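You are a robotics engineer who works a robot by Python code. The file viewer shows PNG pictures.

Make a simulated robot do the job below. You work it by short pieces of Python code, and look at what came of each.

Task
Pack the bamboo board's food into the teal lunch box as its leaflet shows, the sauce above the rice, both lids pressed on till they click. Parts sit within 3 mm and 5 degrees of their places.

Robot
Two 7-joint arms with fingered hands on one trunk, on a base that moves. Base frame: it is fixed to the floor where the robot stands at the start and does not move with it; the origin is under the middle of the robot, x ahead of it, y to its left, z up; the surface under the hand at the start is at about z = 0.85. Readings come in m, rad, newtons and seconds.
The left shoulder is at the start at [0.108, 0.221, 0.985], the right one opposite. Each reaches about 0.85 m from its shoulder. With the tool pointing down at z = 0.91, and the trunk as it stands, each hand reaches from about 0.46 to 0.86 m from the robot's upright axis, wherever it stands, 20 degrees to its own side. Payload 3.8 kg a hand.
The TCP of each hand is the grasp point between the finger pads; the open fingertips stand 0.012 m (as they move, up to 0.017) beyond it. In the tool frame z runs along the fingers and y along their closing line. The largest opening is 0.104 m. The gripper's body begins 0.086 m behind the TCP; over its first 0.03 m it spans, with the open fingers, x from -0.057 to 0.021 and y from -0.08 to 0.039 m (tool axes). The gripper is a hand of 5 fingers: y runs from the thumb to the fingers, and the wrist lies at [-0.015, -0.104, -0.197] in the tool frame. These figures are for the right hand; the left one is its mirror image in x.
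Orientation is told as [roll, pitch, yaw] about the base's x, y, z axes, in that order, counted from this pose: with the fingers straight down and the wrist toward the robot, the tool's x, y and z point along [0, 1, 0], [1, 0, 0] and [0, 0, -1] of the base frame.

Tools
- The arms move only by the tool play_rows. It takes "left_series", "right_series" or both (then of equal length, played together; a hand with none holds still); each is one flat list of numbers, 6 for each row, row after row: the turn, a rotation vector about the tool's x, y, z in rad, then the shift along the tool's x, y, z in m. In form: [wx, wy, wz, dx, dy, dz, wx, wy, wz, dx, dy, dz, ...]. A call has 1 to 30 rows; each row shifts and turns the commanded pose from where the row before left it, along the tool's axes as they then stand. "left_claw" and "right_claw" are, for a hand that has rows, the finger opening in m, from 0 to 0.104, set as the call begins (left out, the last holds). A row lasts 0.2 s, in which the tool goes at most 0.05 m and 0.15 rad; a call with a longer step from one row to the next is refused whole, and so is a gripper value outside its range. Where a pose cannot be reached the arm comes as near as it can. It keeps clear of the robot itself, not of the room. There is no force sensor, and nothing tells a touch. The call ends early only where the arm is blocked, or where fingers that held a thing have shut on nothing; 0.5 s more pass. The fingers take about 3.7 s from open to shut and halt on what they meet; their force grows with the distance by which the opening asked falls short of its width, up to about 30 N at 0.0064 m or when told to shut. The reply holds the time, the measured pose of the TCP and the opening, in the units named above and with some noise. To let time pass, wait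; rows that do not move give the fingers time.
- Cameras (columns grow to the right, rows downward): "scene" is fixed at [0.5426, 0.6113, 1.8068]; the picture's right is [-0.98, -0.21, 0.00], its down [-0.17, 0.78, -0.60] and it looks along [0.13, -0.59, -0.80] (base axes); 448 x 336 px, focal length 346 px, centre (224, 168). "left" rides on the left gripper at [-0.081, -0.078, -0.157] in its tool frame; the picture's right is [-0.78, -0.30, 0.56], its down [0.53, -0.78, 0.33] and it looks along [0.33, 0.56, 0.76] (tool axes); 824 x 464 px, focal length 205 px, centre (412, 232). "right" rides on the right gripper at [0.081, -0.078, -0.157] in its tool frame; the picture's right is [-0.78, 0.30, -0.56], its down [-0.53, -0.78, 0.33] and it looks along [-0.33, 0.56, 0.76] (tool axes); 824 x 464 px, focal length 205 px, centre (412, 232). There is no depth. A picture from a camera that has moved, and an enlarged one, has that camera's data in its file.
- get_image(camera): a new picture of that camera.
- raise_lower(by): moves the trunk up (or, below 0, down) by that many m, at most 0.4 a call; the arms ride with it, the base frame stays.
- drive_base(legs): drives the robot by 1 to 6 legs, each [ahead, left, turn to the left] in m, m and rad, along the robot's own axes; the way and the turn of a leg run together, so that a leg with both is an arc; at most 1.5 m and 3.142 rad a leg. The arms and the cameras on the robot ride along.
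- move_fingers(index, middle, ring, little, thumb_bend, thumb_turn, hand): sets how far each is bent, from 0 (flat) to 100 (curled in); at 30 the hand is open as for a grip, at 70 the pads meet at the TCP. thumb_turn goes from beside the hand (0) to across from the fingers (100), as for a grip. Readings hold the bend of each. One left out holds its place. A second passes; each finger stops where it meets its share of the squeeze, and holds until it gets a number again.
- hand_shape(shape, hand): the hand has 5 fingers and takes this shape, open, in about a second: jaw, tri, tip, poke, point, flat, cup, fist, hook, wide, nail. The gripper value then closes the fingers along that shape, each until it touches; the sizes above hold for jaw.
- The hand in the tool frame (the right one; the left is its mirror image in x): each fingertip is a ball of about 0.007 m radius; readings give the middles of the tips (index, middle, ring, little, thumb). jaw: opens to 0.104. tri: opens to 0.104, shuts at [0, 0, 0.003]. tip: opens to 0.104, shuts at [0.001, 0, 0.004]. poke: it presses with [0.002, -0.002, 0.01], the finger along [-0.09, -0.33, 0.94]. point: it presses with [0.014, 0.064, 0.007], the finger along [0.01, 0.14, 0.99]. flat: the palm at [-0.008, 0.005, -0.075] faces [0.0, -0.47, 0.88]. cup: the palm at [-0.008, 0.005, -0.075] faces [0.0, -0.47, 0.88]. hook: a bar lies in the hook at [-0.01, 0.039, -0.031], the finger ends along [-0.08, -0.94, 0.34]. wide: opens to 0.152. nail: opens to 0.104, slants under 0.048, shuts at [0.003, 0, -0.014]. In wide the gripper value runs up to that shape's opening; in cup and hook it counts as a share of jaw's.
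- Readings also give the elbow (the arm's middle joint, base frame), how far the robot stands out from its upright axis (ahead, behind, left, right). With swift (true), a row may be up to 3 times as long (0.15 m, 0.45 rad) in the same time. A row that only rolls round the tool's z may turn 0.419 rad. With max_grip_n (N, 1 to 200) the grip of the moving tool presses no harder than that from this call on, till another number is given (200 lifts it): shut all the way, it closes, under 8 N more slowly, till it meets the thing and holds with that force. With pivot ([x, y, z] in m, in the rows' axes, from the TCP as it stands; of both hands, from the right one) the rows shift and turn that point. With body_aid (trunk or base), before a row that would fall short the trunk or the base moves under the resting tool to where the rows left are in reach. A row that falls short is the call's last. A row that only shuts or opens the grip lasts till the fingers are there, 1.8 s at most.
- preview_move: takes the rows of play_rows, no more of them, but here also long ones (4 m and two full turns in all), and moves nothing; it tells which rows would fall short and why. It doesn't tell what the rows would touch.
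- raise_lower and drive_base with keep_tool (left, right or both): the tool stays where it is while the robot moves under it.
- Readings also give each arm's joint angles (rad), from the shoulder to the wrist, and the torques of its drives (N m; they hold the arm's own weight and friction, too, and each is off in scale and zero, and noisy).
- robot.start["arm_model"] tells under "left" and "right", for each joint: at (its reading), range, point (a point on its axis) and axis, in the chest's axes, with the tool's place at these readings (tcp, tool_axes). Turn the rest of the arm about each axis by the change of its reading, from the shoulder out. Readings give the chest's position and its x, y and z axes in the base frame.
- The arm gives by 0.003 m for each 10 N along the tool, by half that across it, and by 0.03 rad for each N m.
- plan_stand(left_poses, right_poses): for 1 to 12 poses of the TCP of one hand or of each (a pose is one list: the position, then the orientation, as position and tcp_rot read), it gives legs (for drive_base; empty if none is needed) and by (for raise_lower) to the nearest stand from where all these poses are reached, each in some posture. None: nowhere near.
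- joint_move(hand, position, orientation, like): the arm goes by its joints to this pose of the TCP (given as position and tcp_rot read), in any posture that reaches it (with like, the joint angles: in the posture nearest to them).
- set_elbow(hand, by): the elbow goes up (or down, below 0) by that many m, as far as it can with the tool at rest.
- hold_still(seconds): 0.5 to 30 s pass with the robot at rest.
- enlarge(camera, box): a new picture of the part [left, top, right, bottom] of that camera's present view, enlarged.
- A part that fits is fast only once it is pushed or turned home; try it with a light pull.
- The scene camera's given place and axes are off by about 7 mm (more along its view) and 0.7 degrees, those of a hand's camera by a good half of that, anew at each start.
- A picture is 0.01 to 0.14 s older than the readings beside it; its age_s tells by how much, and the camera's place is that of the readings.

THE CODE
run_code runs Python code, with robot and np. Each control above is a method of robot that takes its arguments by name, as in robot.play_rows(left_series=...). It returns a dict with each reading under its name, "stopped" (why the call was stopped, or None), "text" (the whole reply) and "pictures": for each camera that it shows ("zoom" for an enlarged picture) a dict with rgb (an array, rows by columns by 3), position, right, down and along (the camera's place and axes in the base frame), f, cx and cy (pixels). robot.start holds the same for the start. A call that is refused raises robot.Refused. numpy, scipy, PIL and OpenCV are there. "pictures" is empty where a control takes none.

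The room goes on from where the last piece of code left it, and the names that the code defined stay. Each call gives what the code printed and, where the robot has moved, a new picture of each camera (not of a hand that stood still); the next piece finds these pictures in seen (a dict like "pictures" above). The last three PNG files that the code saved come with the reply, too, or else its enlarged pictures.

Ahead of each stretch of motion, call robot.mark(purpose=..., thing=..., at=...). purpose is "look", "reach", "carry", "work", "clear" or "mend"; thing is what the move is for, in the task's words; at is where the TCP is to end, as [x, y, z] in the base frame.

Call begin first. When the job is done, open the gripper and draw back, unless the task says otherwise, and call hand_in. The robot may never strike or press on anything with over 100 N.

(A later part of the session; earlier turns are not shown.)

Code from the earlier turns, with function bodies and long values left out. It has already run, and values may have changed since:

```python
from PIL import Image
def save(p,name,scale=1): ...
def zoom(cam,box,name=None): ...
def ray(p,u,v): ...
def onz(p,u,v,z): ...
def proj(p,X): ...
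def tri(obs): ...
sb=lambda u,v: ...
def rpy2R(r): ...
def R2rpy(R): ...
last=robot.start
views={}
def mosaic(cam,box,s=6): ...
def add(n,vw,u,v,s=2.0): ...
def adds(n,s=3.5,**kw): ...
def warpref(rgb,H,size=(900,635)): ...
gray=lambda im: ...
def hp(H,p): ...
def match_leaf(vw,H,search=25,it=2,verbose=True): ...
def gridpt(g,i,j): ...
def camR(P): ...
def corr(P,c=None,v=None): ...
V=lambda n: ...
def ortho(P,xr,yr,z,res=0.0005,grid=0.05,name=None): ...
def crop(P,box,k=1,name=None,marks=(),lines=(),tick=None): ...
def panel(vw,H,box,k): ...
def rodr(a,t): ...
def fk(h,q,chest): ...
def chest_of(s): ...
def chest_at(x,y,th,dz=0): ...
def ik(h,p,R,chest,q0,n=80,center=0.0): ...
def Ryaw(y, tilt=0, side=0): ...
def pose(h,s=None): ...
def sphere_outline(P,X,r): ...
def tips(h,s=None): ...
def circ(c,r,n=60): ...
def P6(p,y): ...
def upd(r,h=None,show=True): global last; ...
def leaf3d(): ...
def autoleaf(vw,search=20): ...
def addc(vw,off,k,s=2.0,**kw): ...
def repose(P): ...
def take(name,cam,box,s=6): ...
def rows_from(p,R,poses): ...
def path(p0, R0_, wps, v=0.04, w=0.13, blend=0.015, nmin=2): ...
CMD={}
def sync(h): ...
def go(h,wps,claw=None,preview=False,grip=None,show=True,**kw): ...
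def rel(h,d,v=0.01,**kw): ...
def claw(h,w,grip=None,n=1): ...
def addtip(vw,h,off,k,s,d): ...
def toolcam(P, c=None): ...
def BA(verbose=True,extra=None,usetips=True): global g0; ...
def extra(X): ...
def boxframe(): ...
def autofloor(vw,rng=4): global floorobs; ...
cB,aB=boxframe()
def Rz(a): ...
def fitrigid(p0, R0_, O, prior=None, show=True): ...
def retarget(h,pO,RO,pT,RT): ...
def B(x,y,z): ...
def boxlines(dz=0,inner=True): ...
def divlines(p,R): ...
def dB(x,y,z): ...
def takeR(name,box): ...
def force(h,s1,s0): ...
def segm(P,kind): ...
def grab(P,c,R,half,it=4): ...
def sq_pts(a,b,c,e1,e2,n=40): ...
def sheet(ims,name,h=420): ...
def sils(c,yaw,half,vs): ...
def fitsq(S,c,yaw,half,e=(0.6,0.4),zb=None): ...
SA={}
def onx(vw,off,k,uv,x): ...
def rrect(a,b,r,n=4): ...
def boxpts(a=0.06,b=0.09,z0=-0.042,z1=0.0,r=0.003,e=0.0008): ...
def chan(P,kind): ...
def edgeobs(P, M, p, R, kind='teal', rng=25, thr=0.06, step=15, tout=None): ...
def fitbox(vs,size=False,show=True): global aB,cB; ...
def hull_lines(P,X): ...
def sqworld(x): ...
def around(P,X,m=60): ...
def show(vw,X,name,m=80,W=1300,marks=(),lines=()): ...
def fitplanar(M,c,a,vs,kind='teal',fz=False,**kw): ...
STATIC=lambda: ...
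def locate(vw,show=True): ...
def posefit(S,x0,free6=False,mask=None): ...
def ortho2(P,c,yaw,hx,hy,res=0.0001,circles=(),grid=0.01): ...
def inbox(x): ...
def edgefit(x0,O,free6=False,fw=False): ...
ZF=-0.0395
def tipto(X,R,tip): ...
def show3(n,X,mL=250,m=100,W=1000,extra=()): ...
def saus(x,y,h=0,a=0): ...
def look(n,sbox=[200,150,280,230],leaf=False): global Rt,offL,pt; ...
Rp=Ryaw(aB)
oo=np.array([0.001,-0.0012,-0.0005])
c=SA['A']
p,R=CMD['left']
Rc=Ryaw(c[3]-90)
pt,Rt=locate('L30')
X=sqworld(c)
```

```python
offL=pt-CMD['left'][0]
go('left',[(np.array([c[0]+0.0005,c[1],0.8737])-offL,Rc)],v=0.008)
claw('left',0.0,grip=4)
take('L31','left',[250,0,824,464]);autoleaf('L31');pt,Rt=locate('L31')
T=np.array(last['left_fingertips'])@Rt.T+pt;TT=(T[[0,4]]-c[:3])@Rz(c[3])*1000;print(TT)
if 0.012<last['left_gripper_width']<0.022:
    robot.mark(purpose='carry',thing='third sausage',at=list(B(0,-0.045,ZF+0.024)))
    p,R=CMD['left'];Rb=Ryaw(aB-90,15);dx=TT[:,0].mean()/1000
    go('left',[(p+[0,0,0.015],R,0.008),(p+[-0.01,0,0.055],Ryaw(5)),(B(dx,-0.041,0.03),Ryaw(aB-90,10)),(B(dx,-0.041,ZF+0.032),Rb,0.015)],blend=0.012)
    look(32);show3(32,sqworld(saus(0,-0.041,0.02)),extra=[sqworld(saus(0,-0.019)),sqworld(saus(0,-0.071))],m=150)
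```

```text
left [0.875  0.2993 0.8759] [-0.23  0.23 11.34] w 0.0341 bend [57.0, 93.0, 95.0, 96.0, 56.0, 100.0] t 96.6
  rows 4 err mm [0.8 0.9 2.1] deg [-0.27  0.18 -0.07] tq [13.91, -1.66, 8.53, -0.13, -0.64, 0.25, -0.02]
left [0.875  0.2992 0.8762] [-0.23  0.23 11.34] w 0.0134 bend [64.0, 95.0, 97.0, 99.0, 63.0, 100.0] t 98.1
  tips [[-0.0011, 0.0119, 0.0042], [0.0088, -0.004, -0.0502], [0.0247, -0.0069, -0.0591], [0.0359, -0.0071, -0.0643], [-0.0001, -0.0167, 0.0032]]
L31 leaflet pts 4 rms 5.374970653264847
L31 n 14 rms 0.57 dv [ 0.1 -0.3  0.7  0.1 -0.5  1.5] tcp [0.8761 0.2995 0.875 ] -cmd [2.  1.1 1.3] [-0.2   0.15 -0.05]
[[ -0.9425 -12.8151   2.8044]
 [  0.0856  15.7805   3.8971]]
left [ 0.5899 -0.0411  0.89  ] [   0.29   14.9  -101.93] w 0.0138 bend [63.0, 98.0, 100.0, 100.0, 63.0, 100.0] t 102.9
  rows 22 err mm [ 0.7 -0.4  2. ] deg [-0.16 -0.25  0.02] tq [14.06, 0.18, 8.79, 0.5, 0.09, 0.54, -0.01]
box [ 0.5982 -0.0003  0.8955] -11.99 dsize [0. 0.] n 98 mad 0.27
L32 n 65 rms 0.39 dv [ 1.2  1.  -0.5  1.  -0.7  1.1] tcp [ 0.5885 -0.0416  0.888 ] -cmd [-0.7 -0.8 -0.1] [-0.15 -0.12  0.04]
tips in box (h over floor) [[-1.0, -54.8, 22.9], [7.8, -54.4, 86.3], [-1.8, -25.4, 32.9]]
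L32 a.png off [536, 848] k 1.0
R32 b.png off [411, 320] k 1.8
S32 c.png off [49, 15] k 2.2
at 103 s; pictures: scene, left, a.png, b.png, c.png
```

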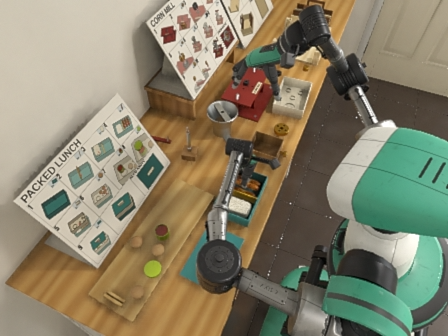

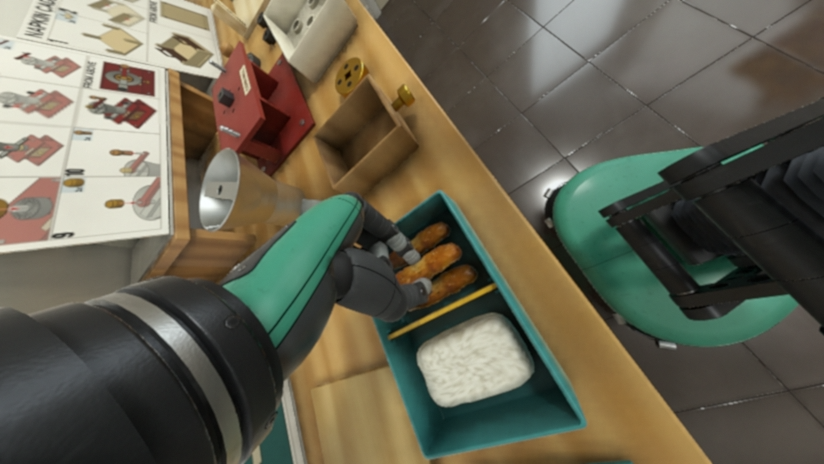

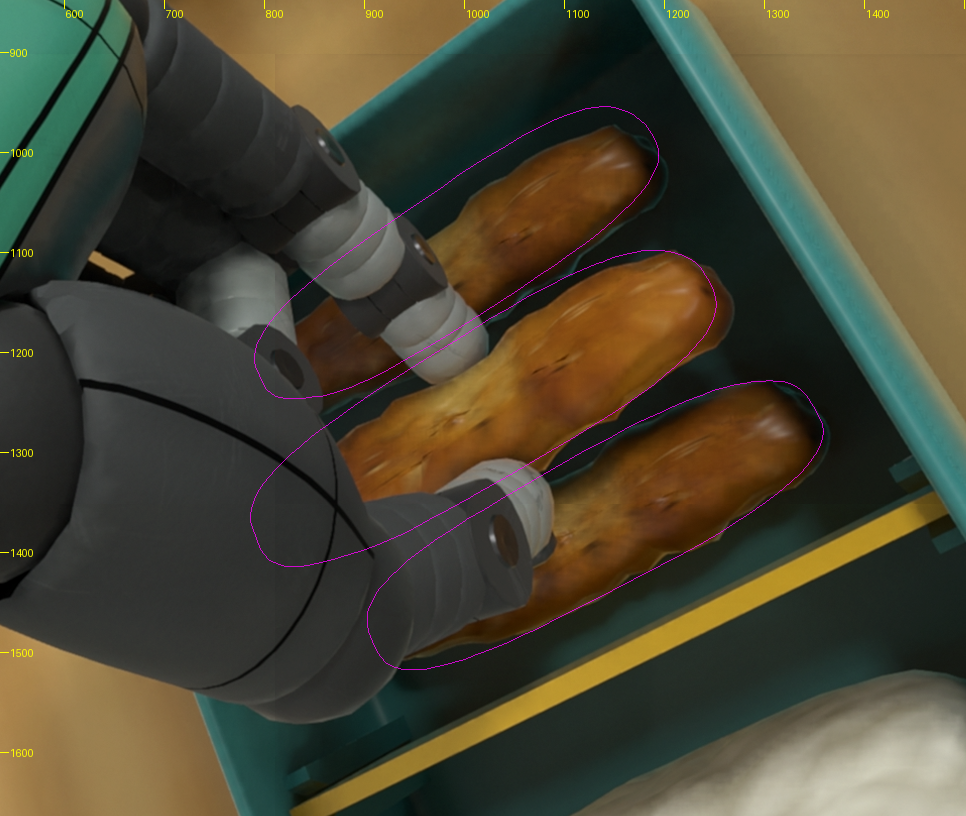

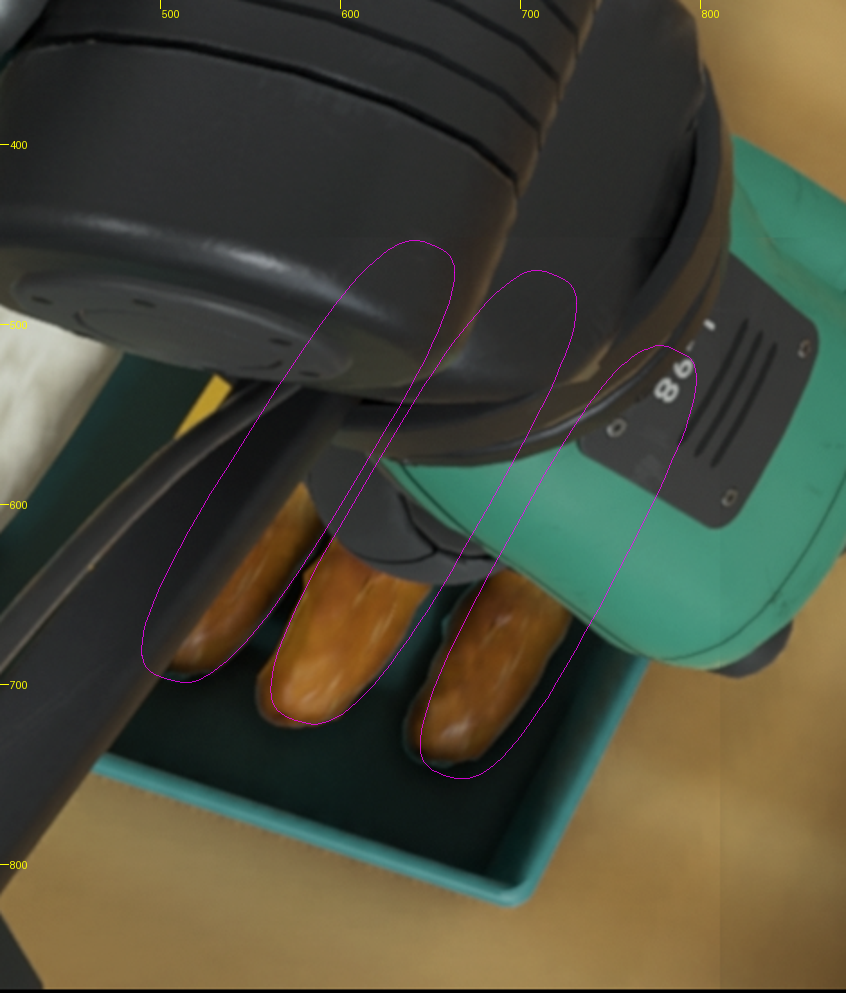

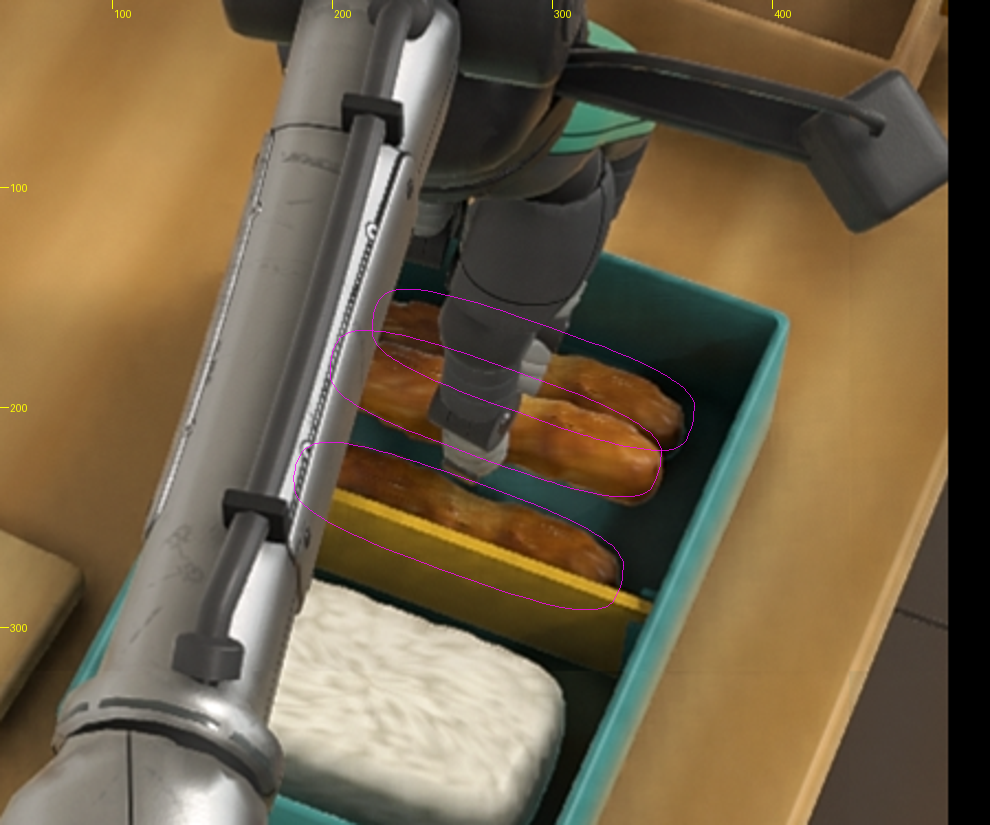

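```python
look(33)
```

```text
box [ 0.5982 -0.0003  0.8955] -11.99 dsize [0. 0.] n 98 mad 0.28
L33 n 64 rms 0.31 dv [ 1.2  1.  -0.5  1.  -0.6  1.1] tcp [ 0.5886 -0.0416  0.8879] -cmd [-0.6 -0.8 -0.1] [-0.15 -0.12  0.04]
tips in box (h over floor) [[-0.9, -54.8, 22.9], [7.9, -54.3, 86.3], [-1.7, -25.4, 32.9]]
at 103 s; pictures: 1354_zoom.png, 1355_zoom.png, 1356_zoom.png
```

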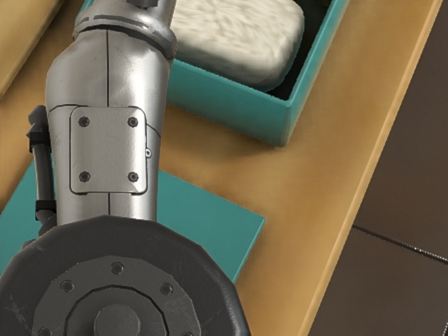

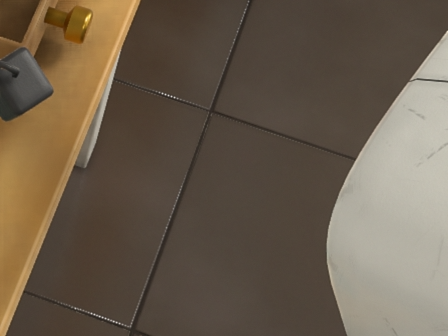

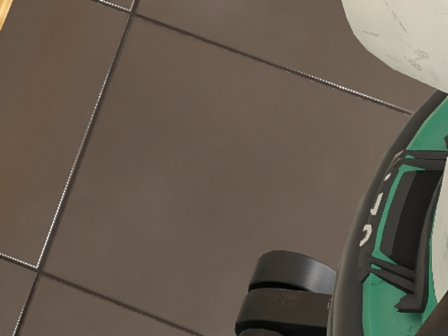

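```python
Image.fromarray(ortho2(V('R33'),B(0,0,ZF+0.009),aB,0.065,0.095,grid=0.005)).save('a.png')
Image.fromarray(views['L33']['rgb']).resize((1410,1212)).save('b.png')
Image.fromarray(robot.get_image(camera='scene')['pictures']['scene']['rgb']).resize((1344,1008),Image.BICUBIC).save('c.png')
print(SA)
```

```text
{'A': array([  0.8753,   0.2991,   0.868 , 101.4133,   0.043 ,   0.01  ,   0.0068,   0.2615,   0.6354]), 'B': array([ 0.8356,  0.067 ,  0.8685, 72.1484,  0.043 ,  0.0099,  0.0083,  0.4057,  0.6526]), 'C': array([  0.778 ,   0.0034,   0.8686, -27.0474,   0.0431,   0.0105,   0.0073,   0.316 ,   0.6654])}
at 103 s; pictures: a.png, b.png, c.png
```

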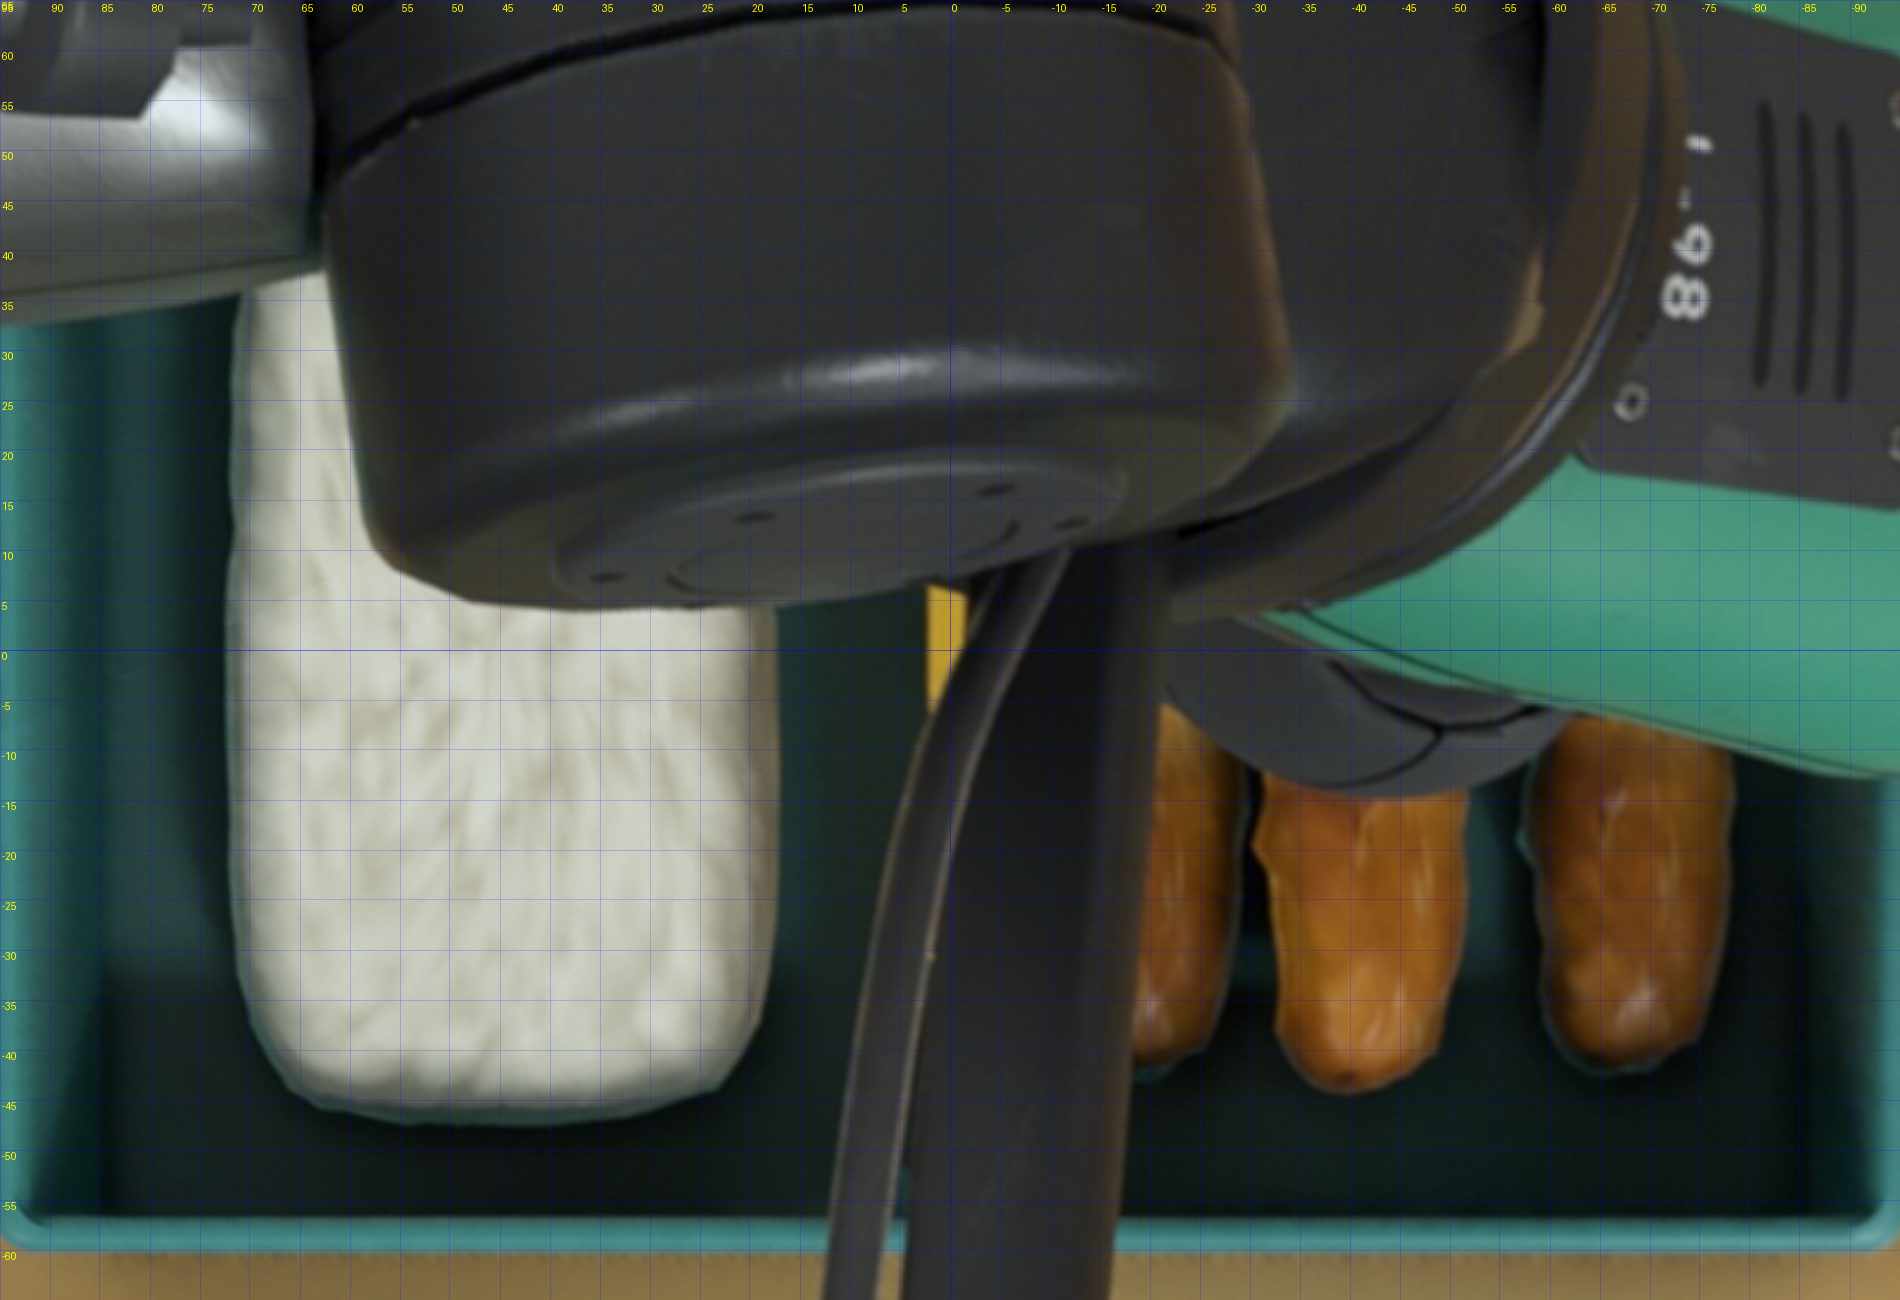

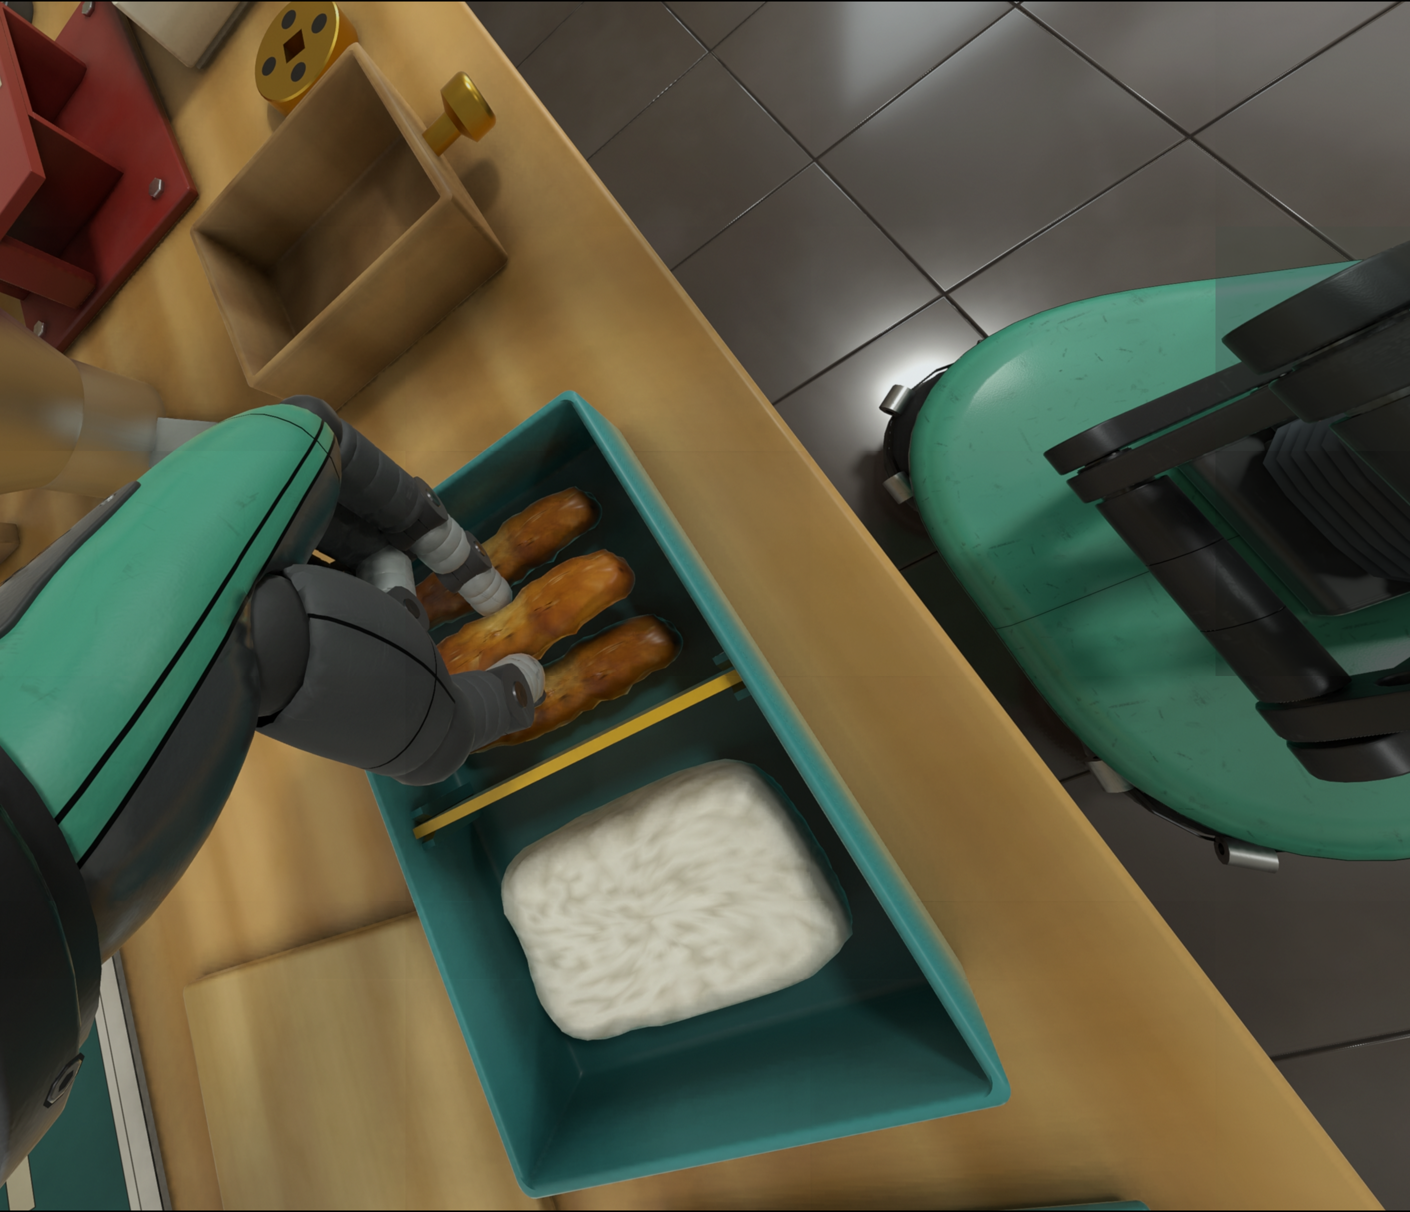

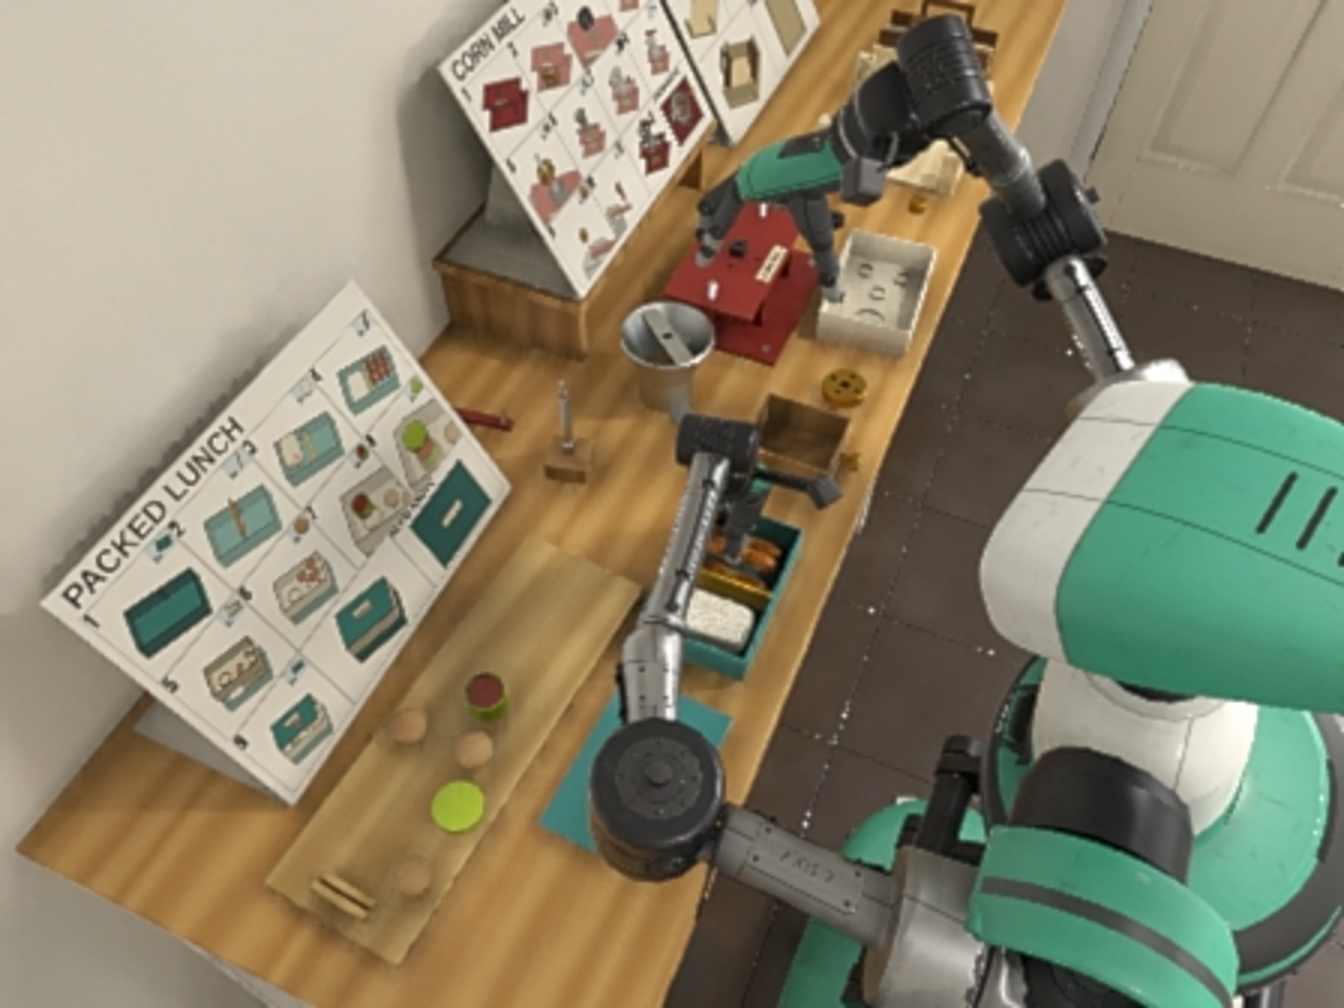

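```python
robot.mark(purpose='carry',thing='third sausage',at=B(0,-0.045,ZF+0.022).tolist())
rel('left',dB(0.0008,-0.0005,-0.0108),v=0.004)
look(34)
Image.fromarray(ortho2(V('R34'),B(0,0,ZF+0.009),aB,0.065,0.095,grid=0.005)).save('a.png')
Image.fromarray(views['L34']['rgb'][700:1800,600:1700]).save('b.png')
Image.fromarray(views['S34']['rgb']).resize((960,960)).save('c.png')
```

```text
left [ 0.5906 -0.0406  0.878 ] [   0.29   14.78 -101.93] w 0.0135 bend [63.0, 98.0, 100.0, 100.0, 63.0, 100.0] t 104.0
  rows 3 err mm [0.7 0.8 0.8] deg [-0.27 -0.23  0.02] tq [14.11, -0.8, 8.68, 0.43, 0.14, 0.55, -0.03]
box [ 0.5981 -0.0005  0.8955] -12.0 dsize [0. 0.] n 97 mad 0.25
L34 n 55 rms 1.64 dv [ 0.8  0.2  0.2  0.2 -0.6  1.2] tcp [ 0.5902 -0.0417  0.8769] -cmd [ 0.3 -0.3 -0.4] [-0.28 -0.19  0.01]
tips in box (h over floor) [[1.3, -53.2, 12.9], [9.3, -53.8, 75.3], [-0.1, -24.9, 21.8]]
at 104 s; pictures: scene, left, a.png, b.png, c.png
```

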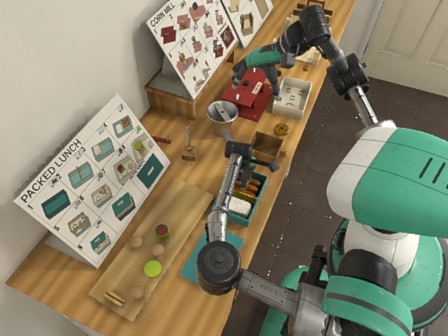

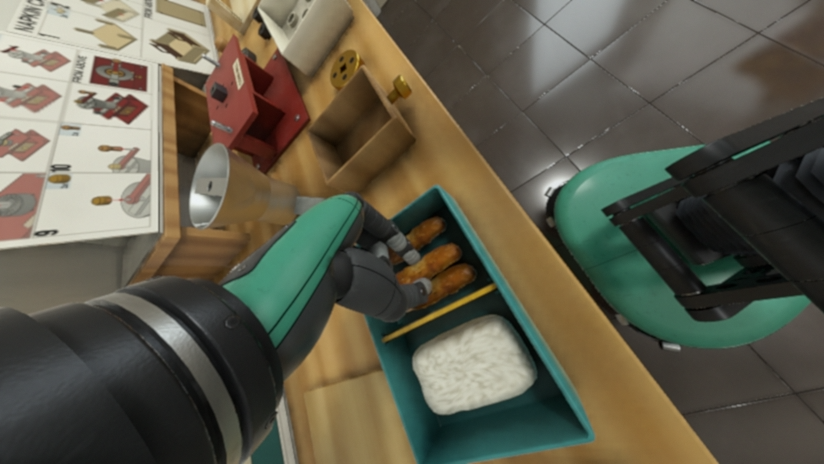

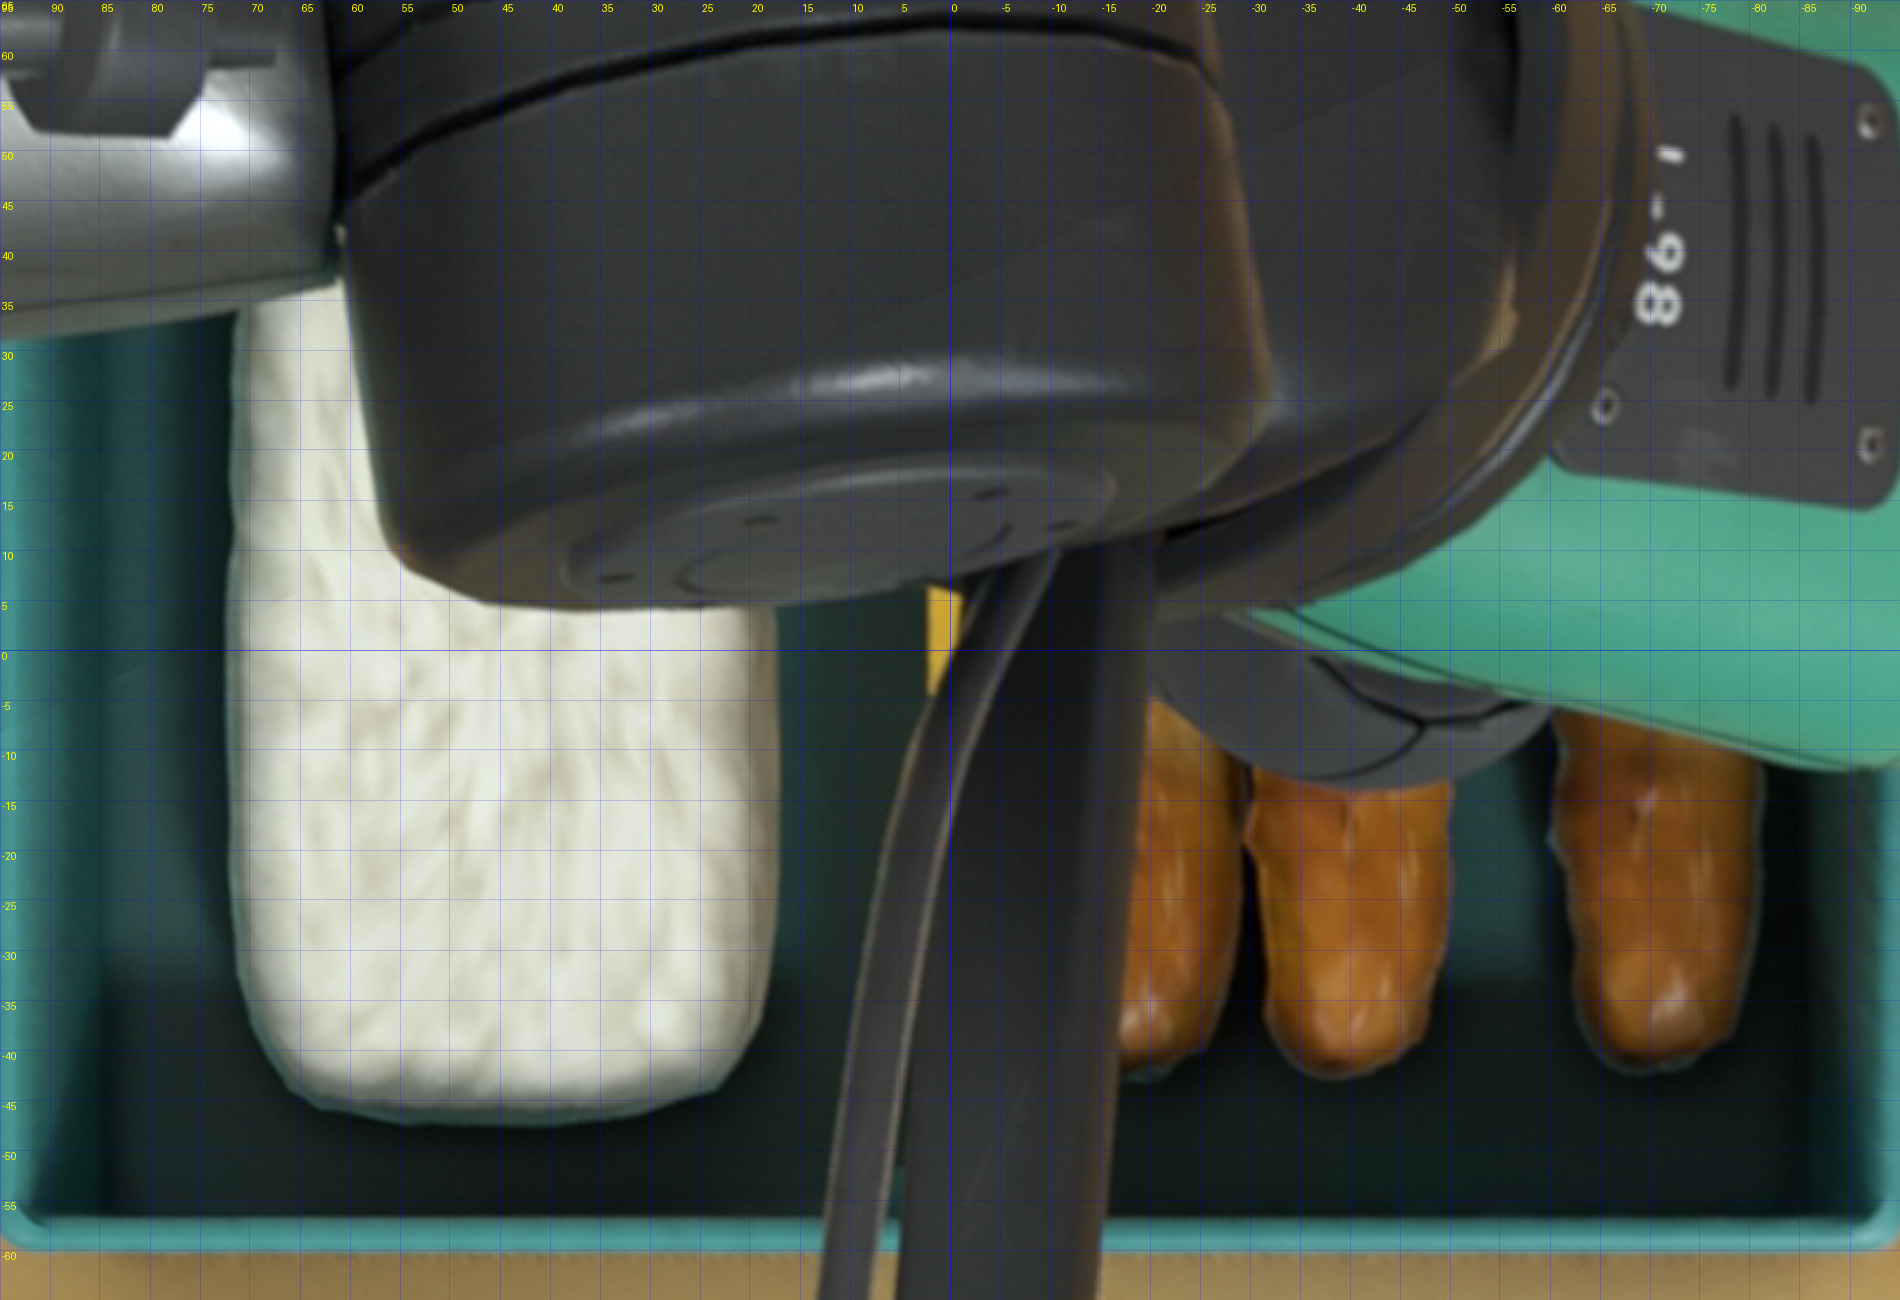

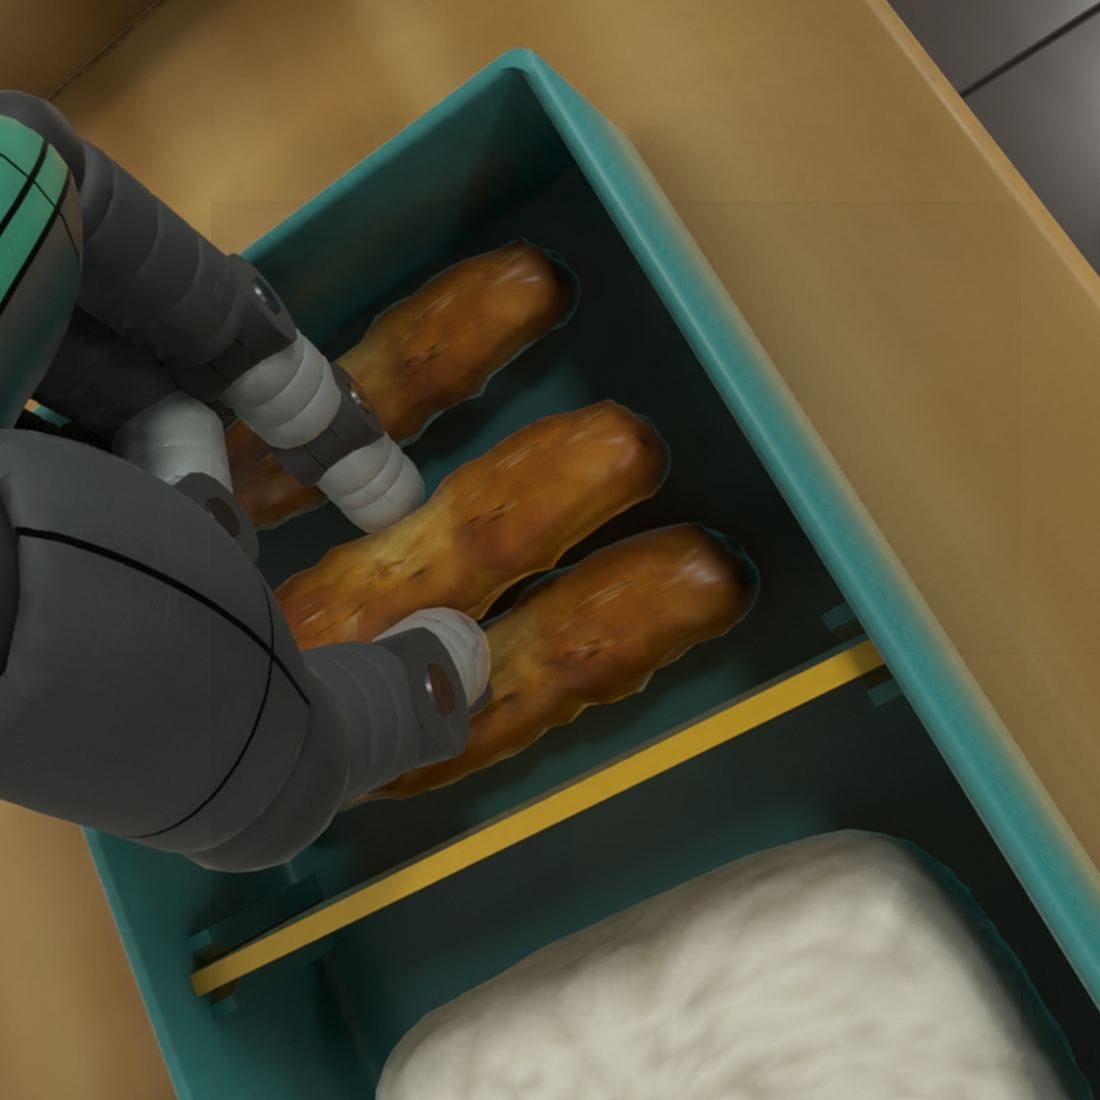

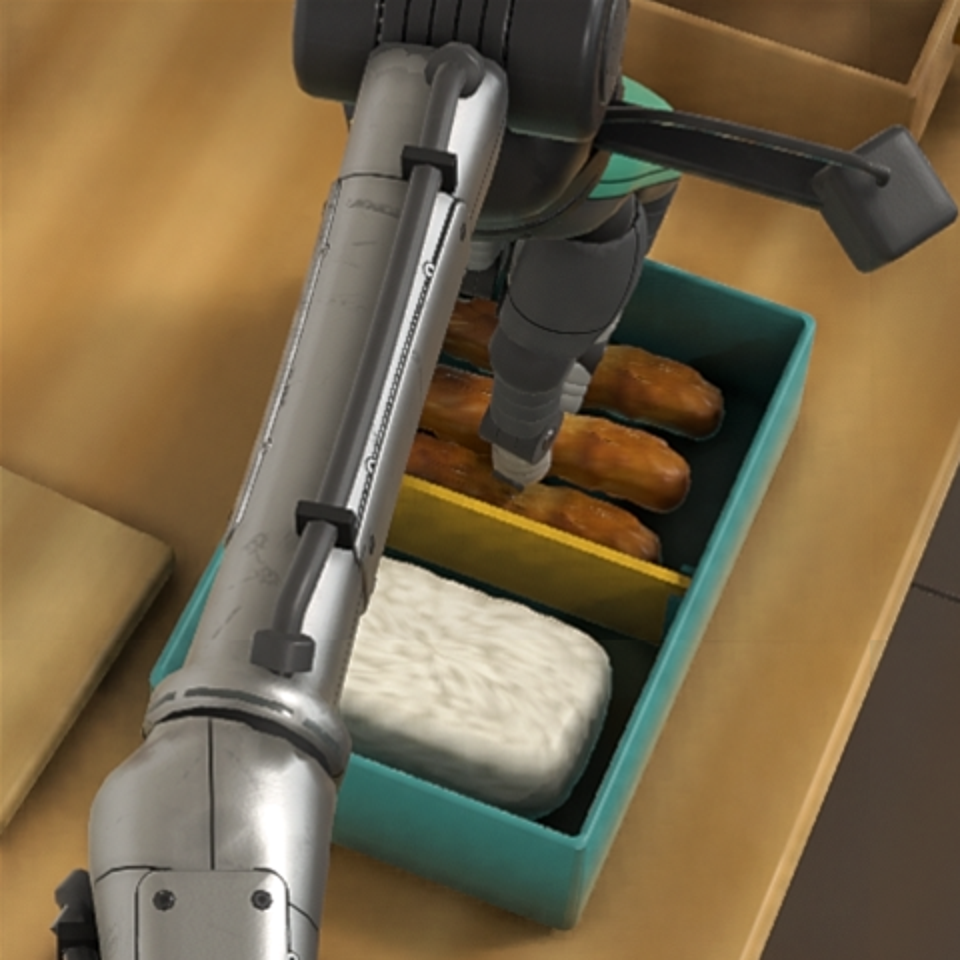

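```python
Ra=Ryaw(aB-90)
T=np.array(last['left_fingertips']);mid=(T[0]+T[4])/2;print(mid)
mid=np.array([mid[0],0.0,0.0035])
pT=B(0.0003,-0.0444,ZF+0.0207)-Ra@mid-np.array([0,-0.0005,-0.0002])
p0,R0_=CMD['left']
p1=p0+dB(0,-0.0017,0)
print(((pT-cB)@Rz(aB)-[0,0,ZF])*1000,((p1-cB)@Rz(aB)-[0,0,ZF])*1000)
go('left',[(p1,R0_,0.002),(p1+dB(0,0,0.0035),Ryaw(aB-90,4),0.003),(pT,Ra,0.003)],blend=0.001,w=0.06)
look(35)
Image.fromarray(ortho2(V('R35'),B(0,0,ZF+0.009),aB,0.065,0.095,grid=0.005)).save('a.png')
Image.fromarray(views['L35']['rgb'][700:1800,600:1700]).save('b.png')
Image.fromarray(views['S35']['rgb']).resize((960,960)).save('c.png')
```

```text
[-0.0002 -0.0019  0.0041]
[  0.396  -43.9109  24.4   ] [  0.4426 -43.4022  21.2   ]
left [ 0.5905 -0.0424  0.8822] [   0.23    0.06 -101.93] w 0.0145 bend [64.0, 98.0, 100.0, 100.0, 63.0, 100.0] t 105.8
  rows 7 err mm [1.1 1.1 1.8] deg [ 0.01 -0.24  0.07] tq [13.34, -1.31, 8.07, 0.32, 0.16, 0.42, -0.17]
box [ 0.5982 -0.0007  0.8955] -12.02 dsize [0. 0.] n 96 mad 0.49
L35 n 45 rms 0.16 dv [ 0.4 -0.2 -0.3  0.3 -0.6  0.3] tcp [ 0.5897 -0.0433  0.882 ] -cmd [0.3 0.3 1.6] [ 0.01 -0.2   0.05]
tips in box (h over floor) [[0.6, -56.8, 21.2], [9.1, -41.0, 81.6], [0.5, -26.2, 23.5]]
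at 106 s; pictures: scene, left, a.png, b.png, c.png
```

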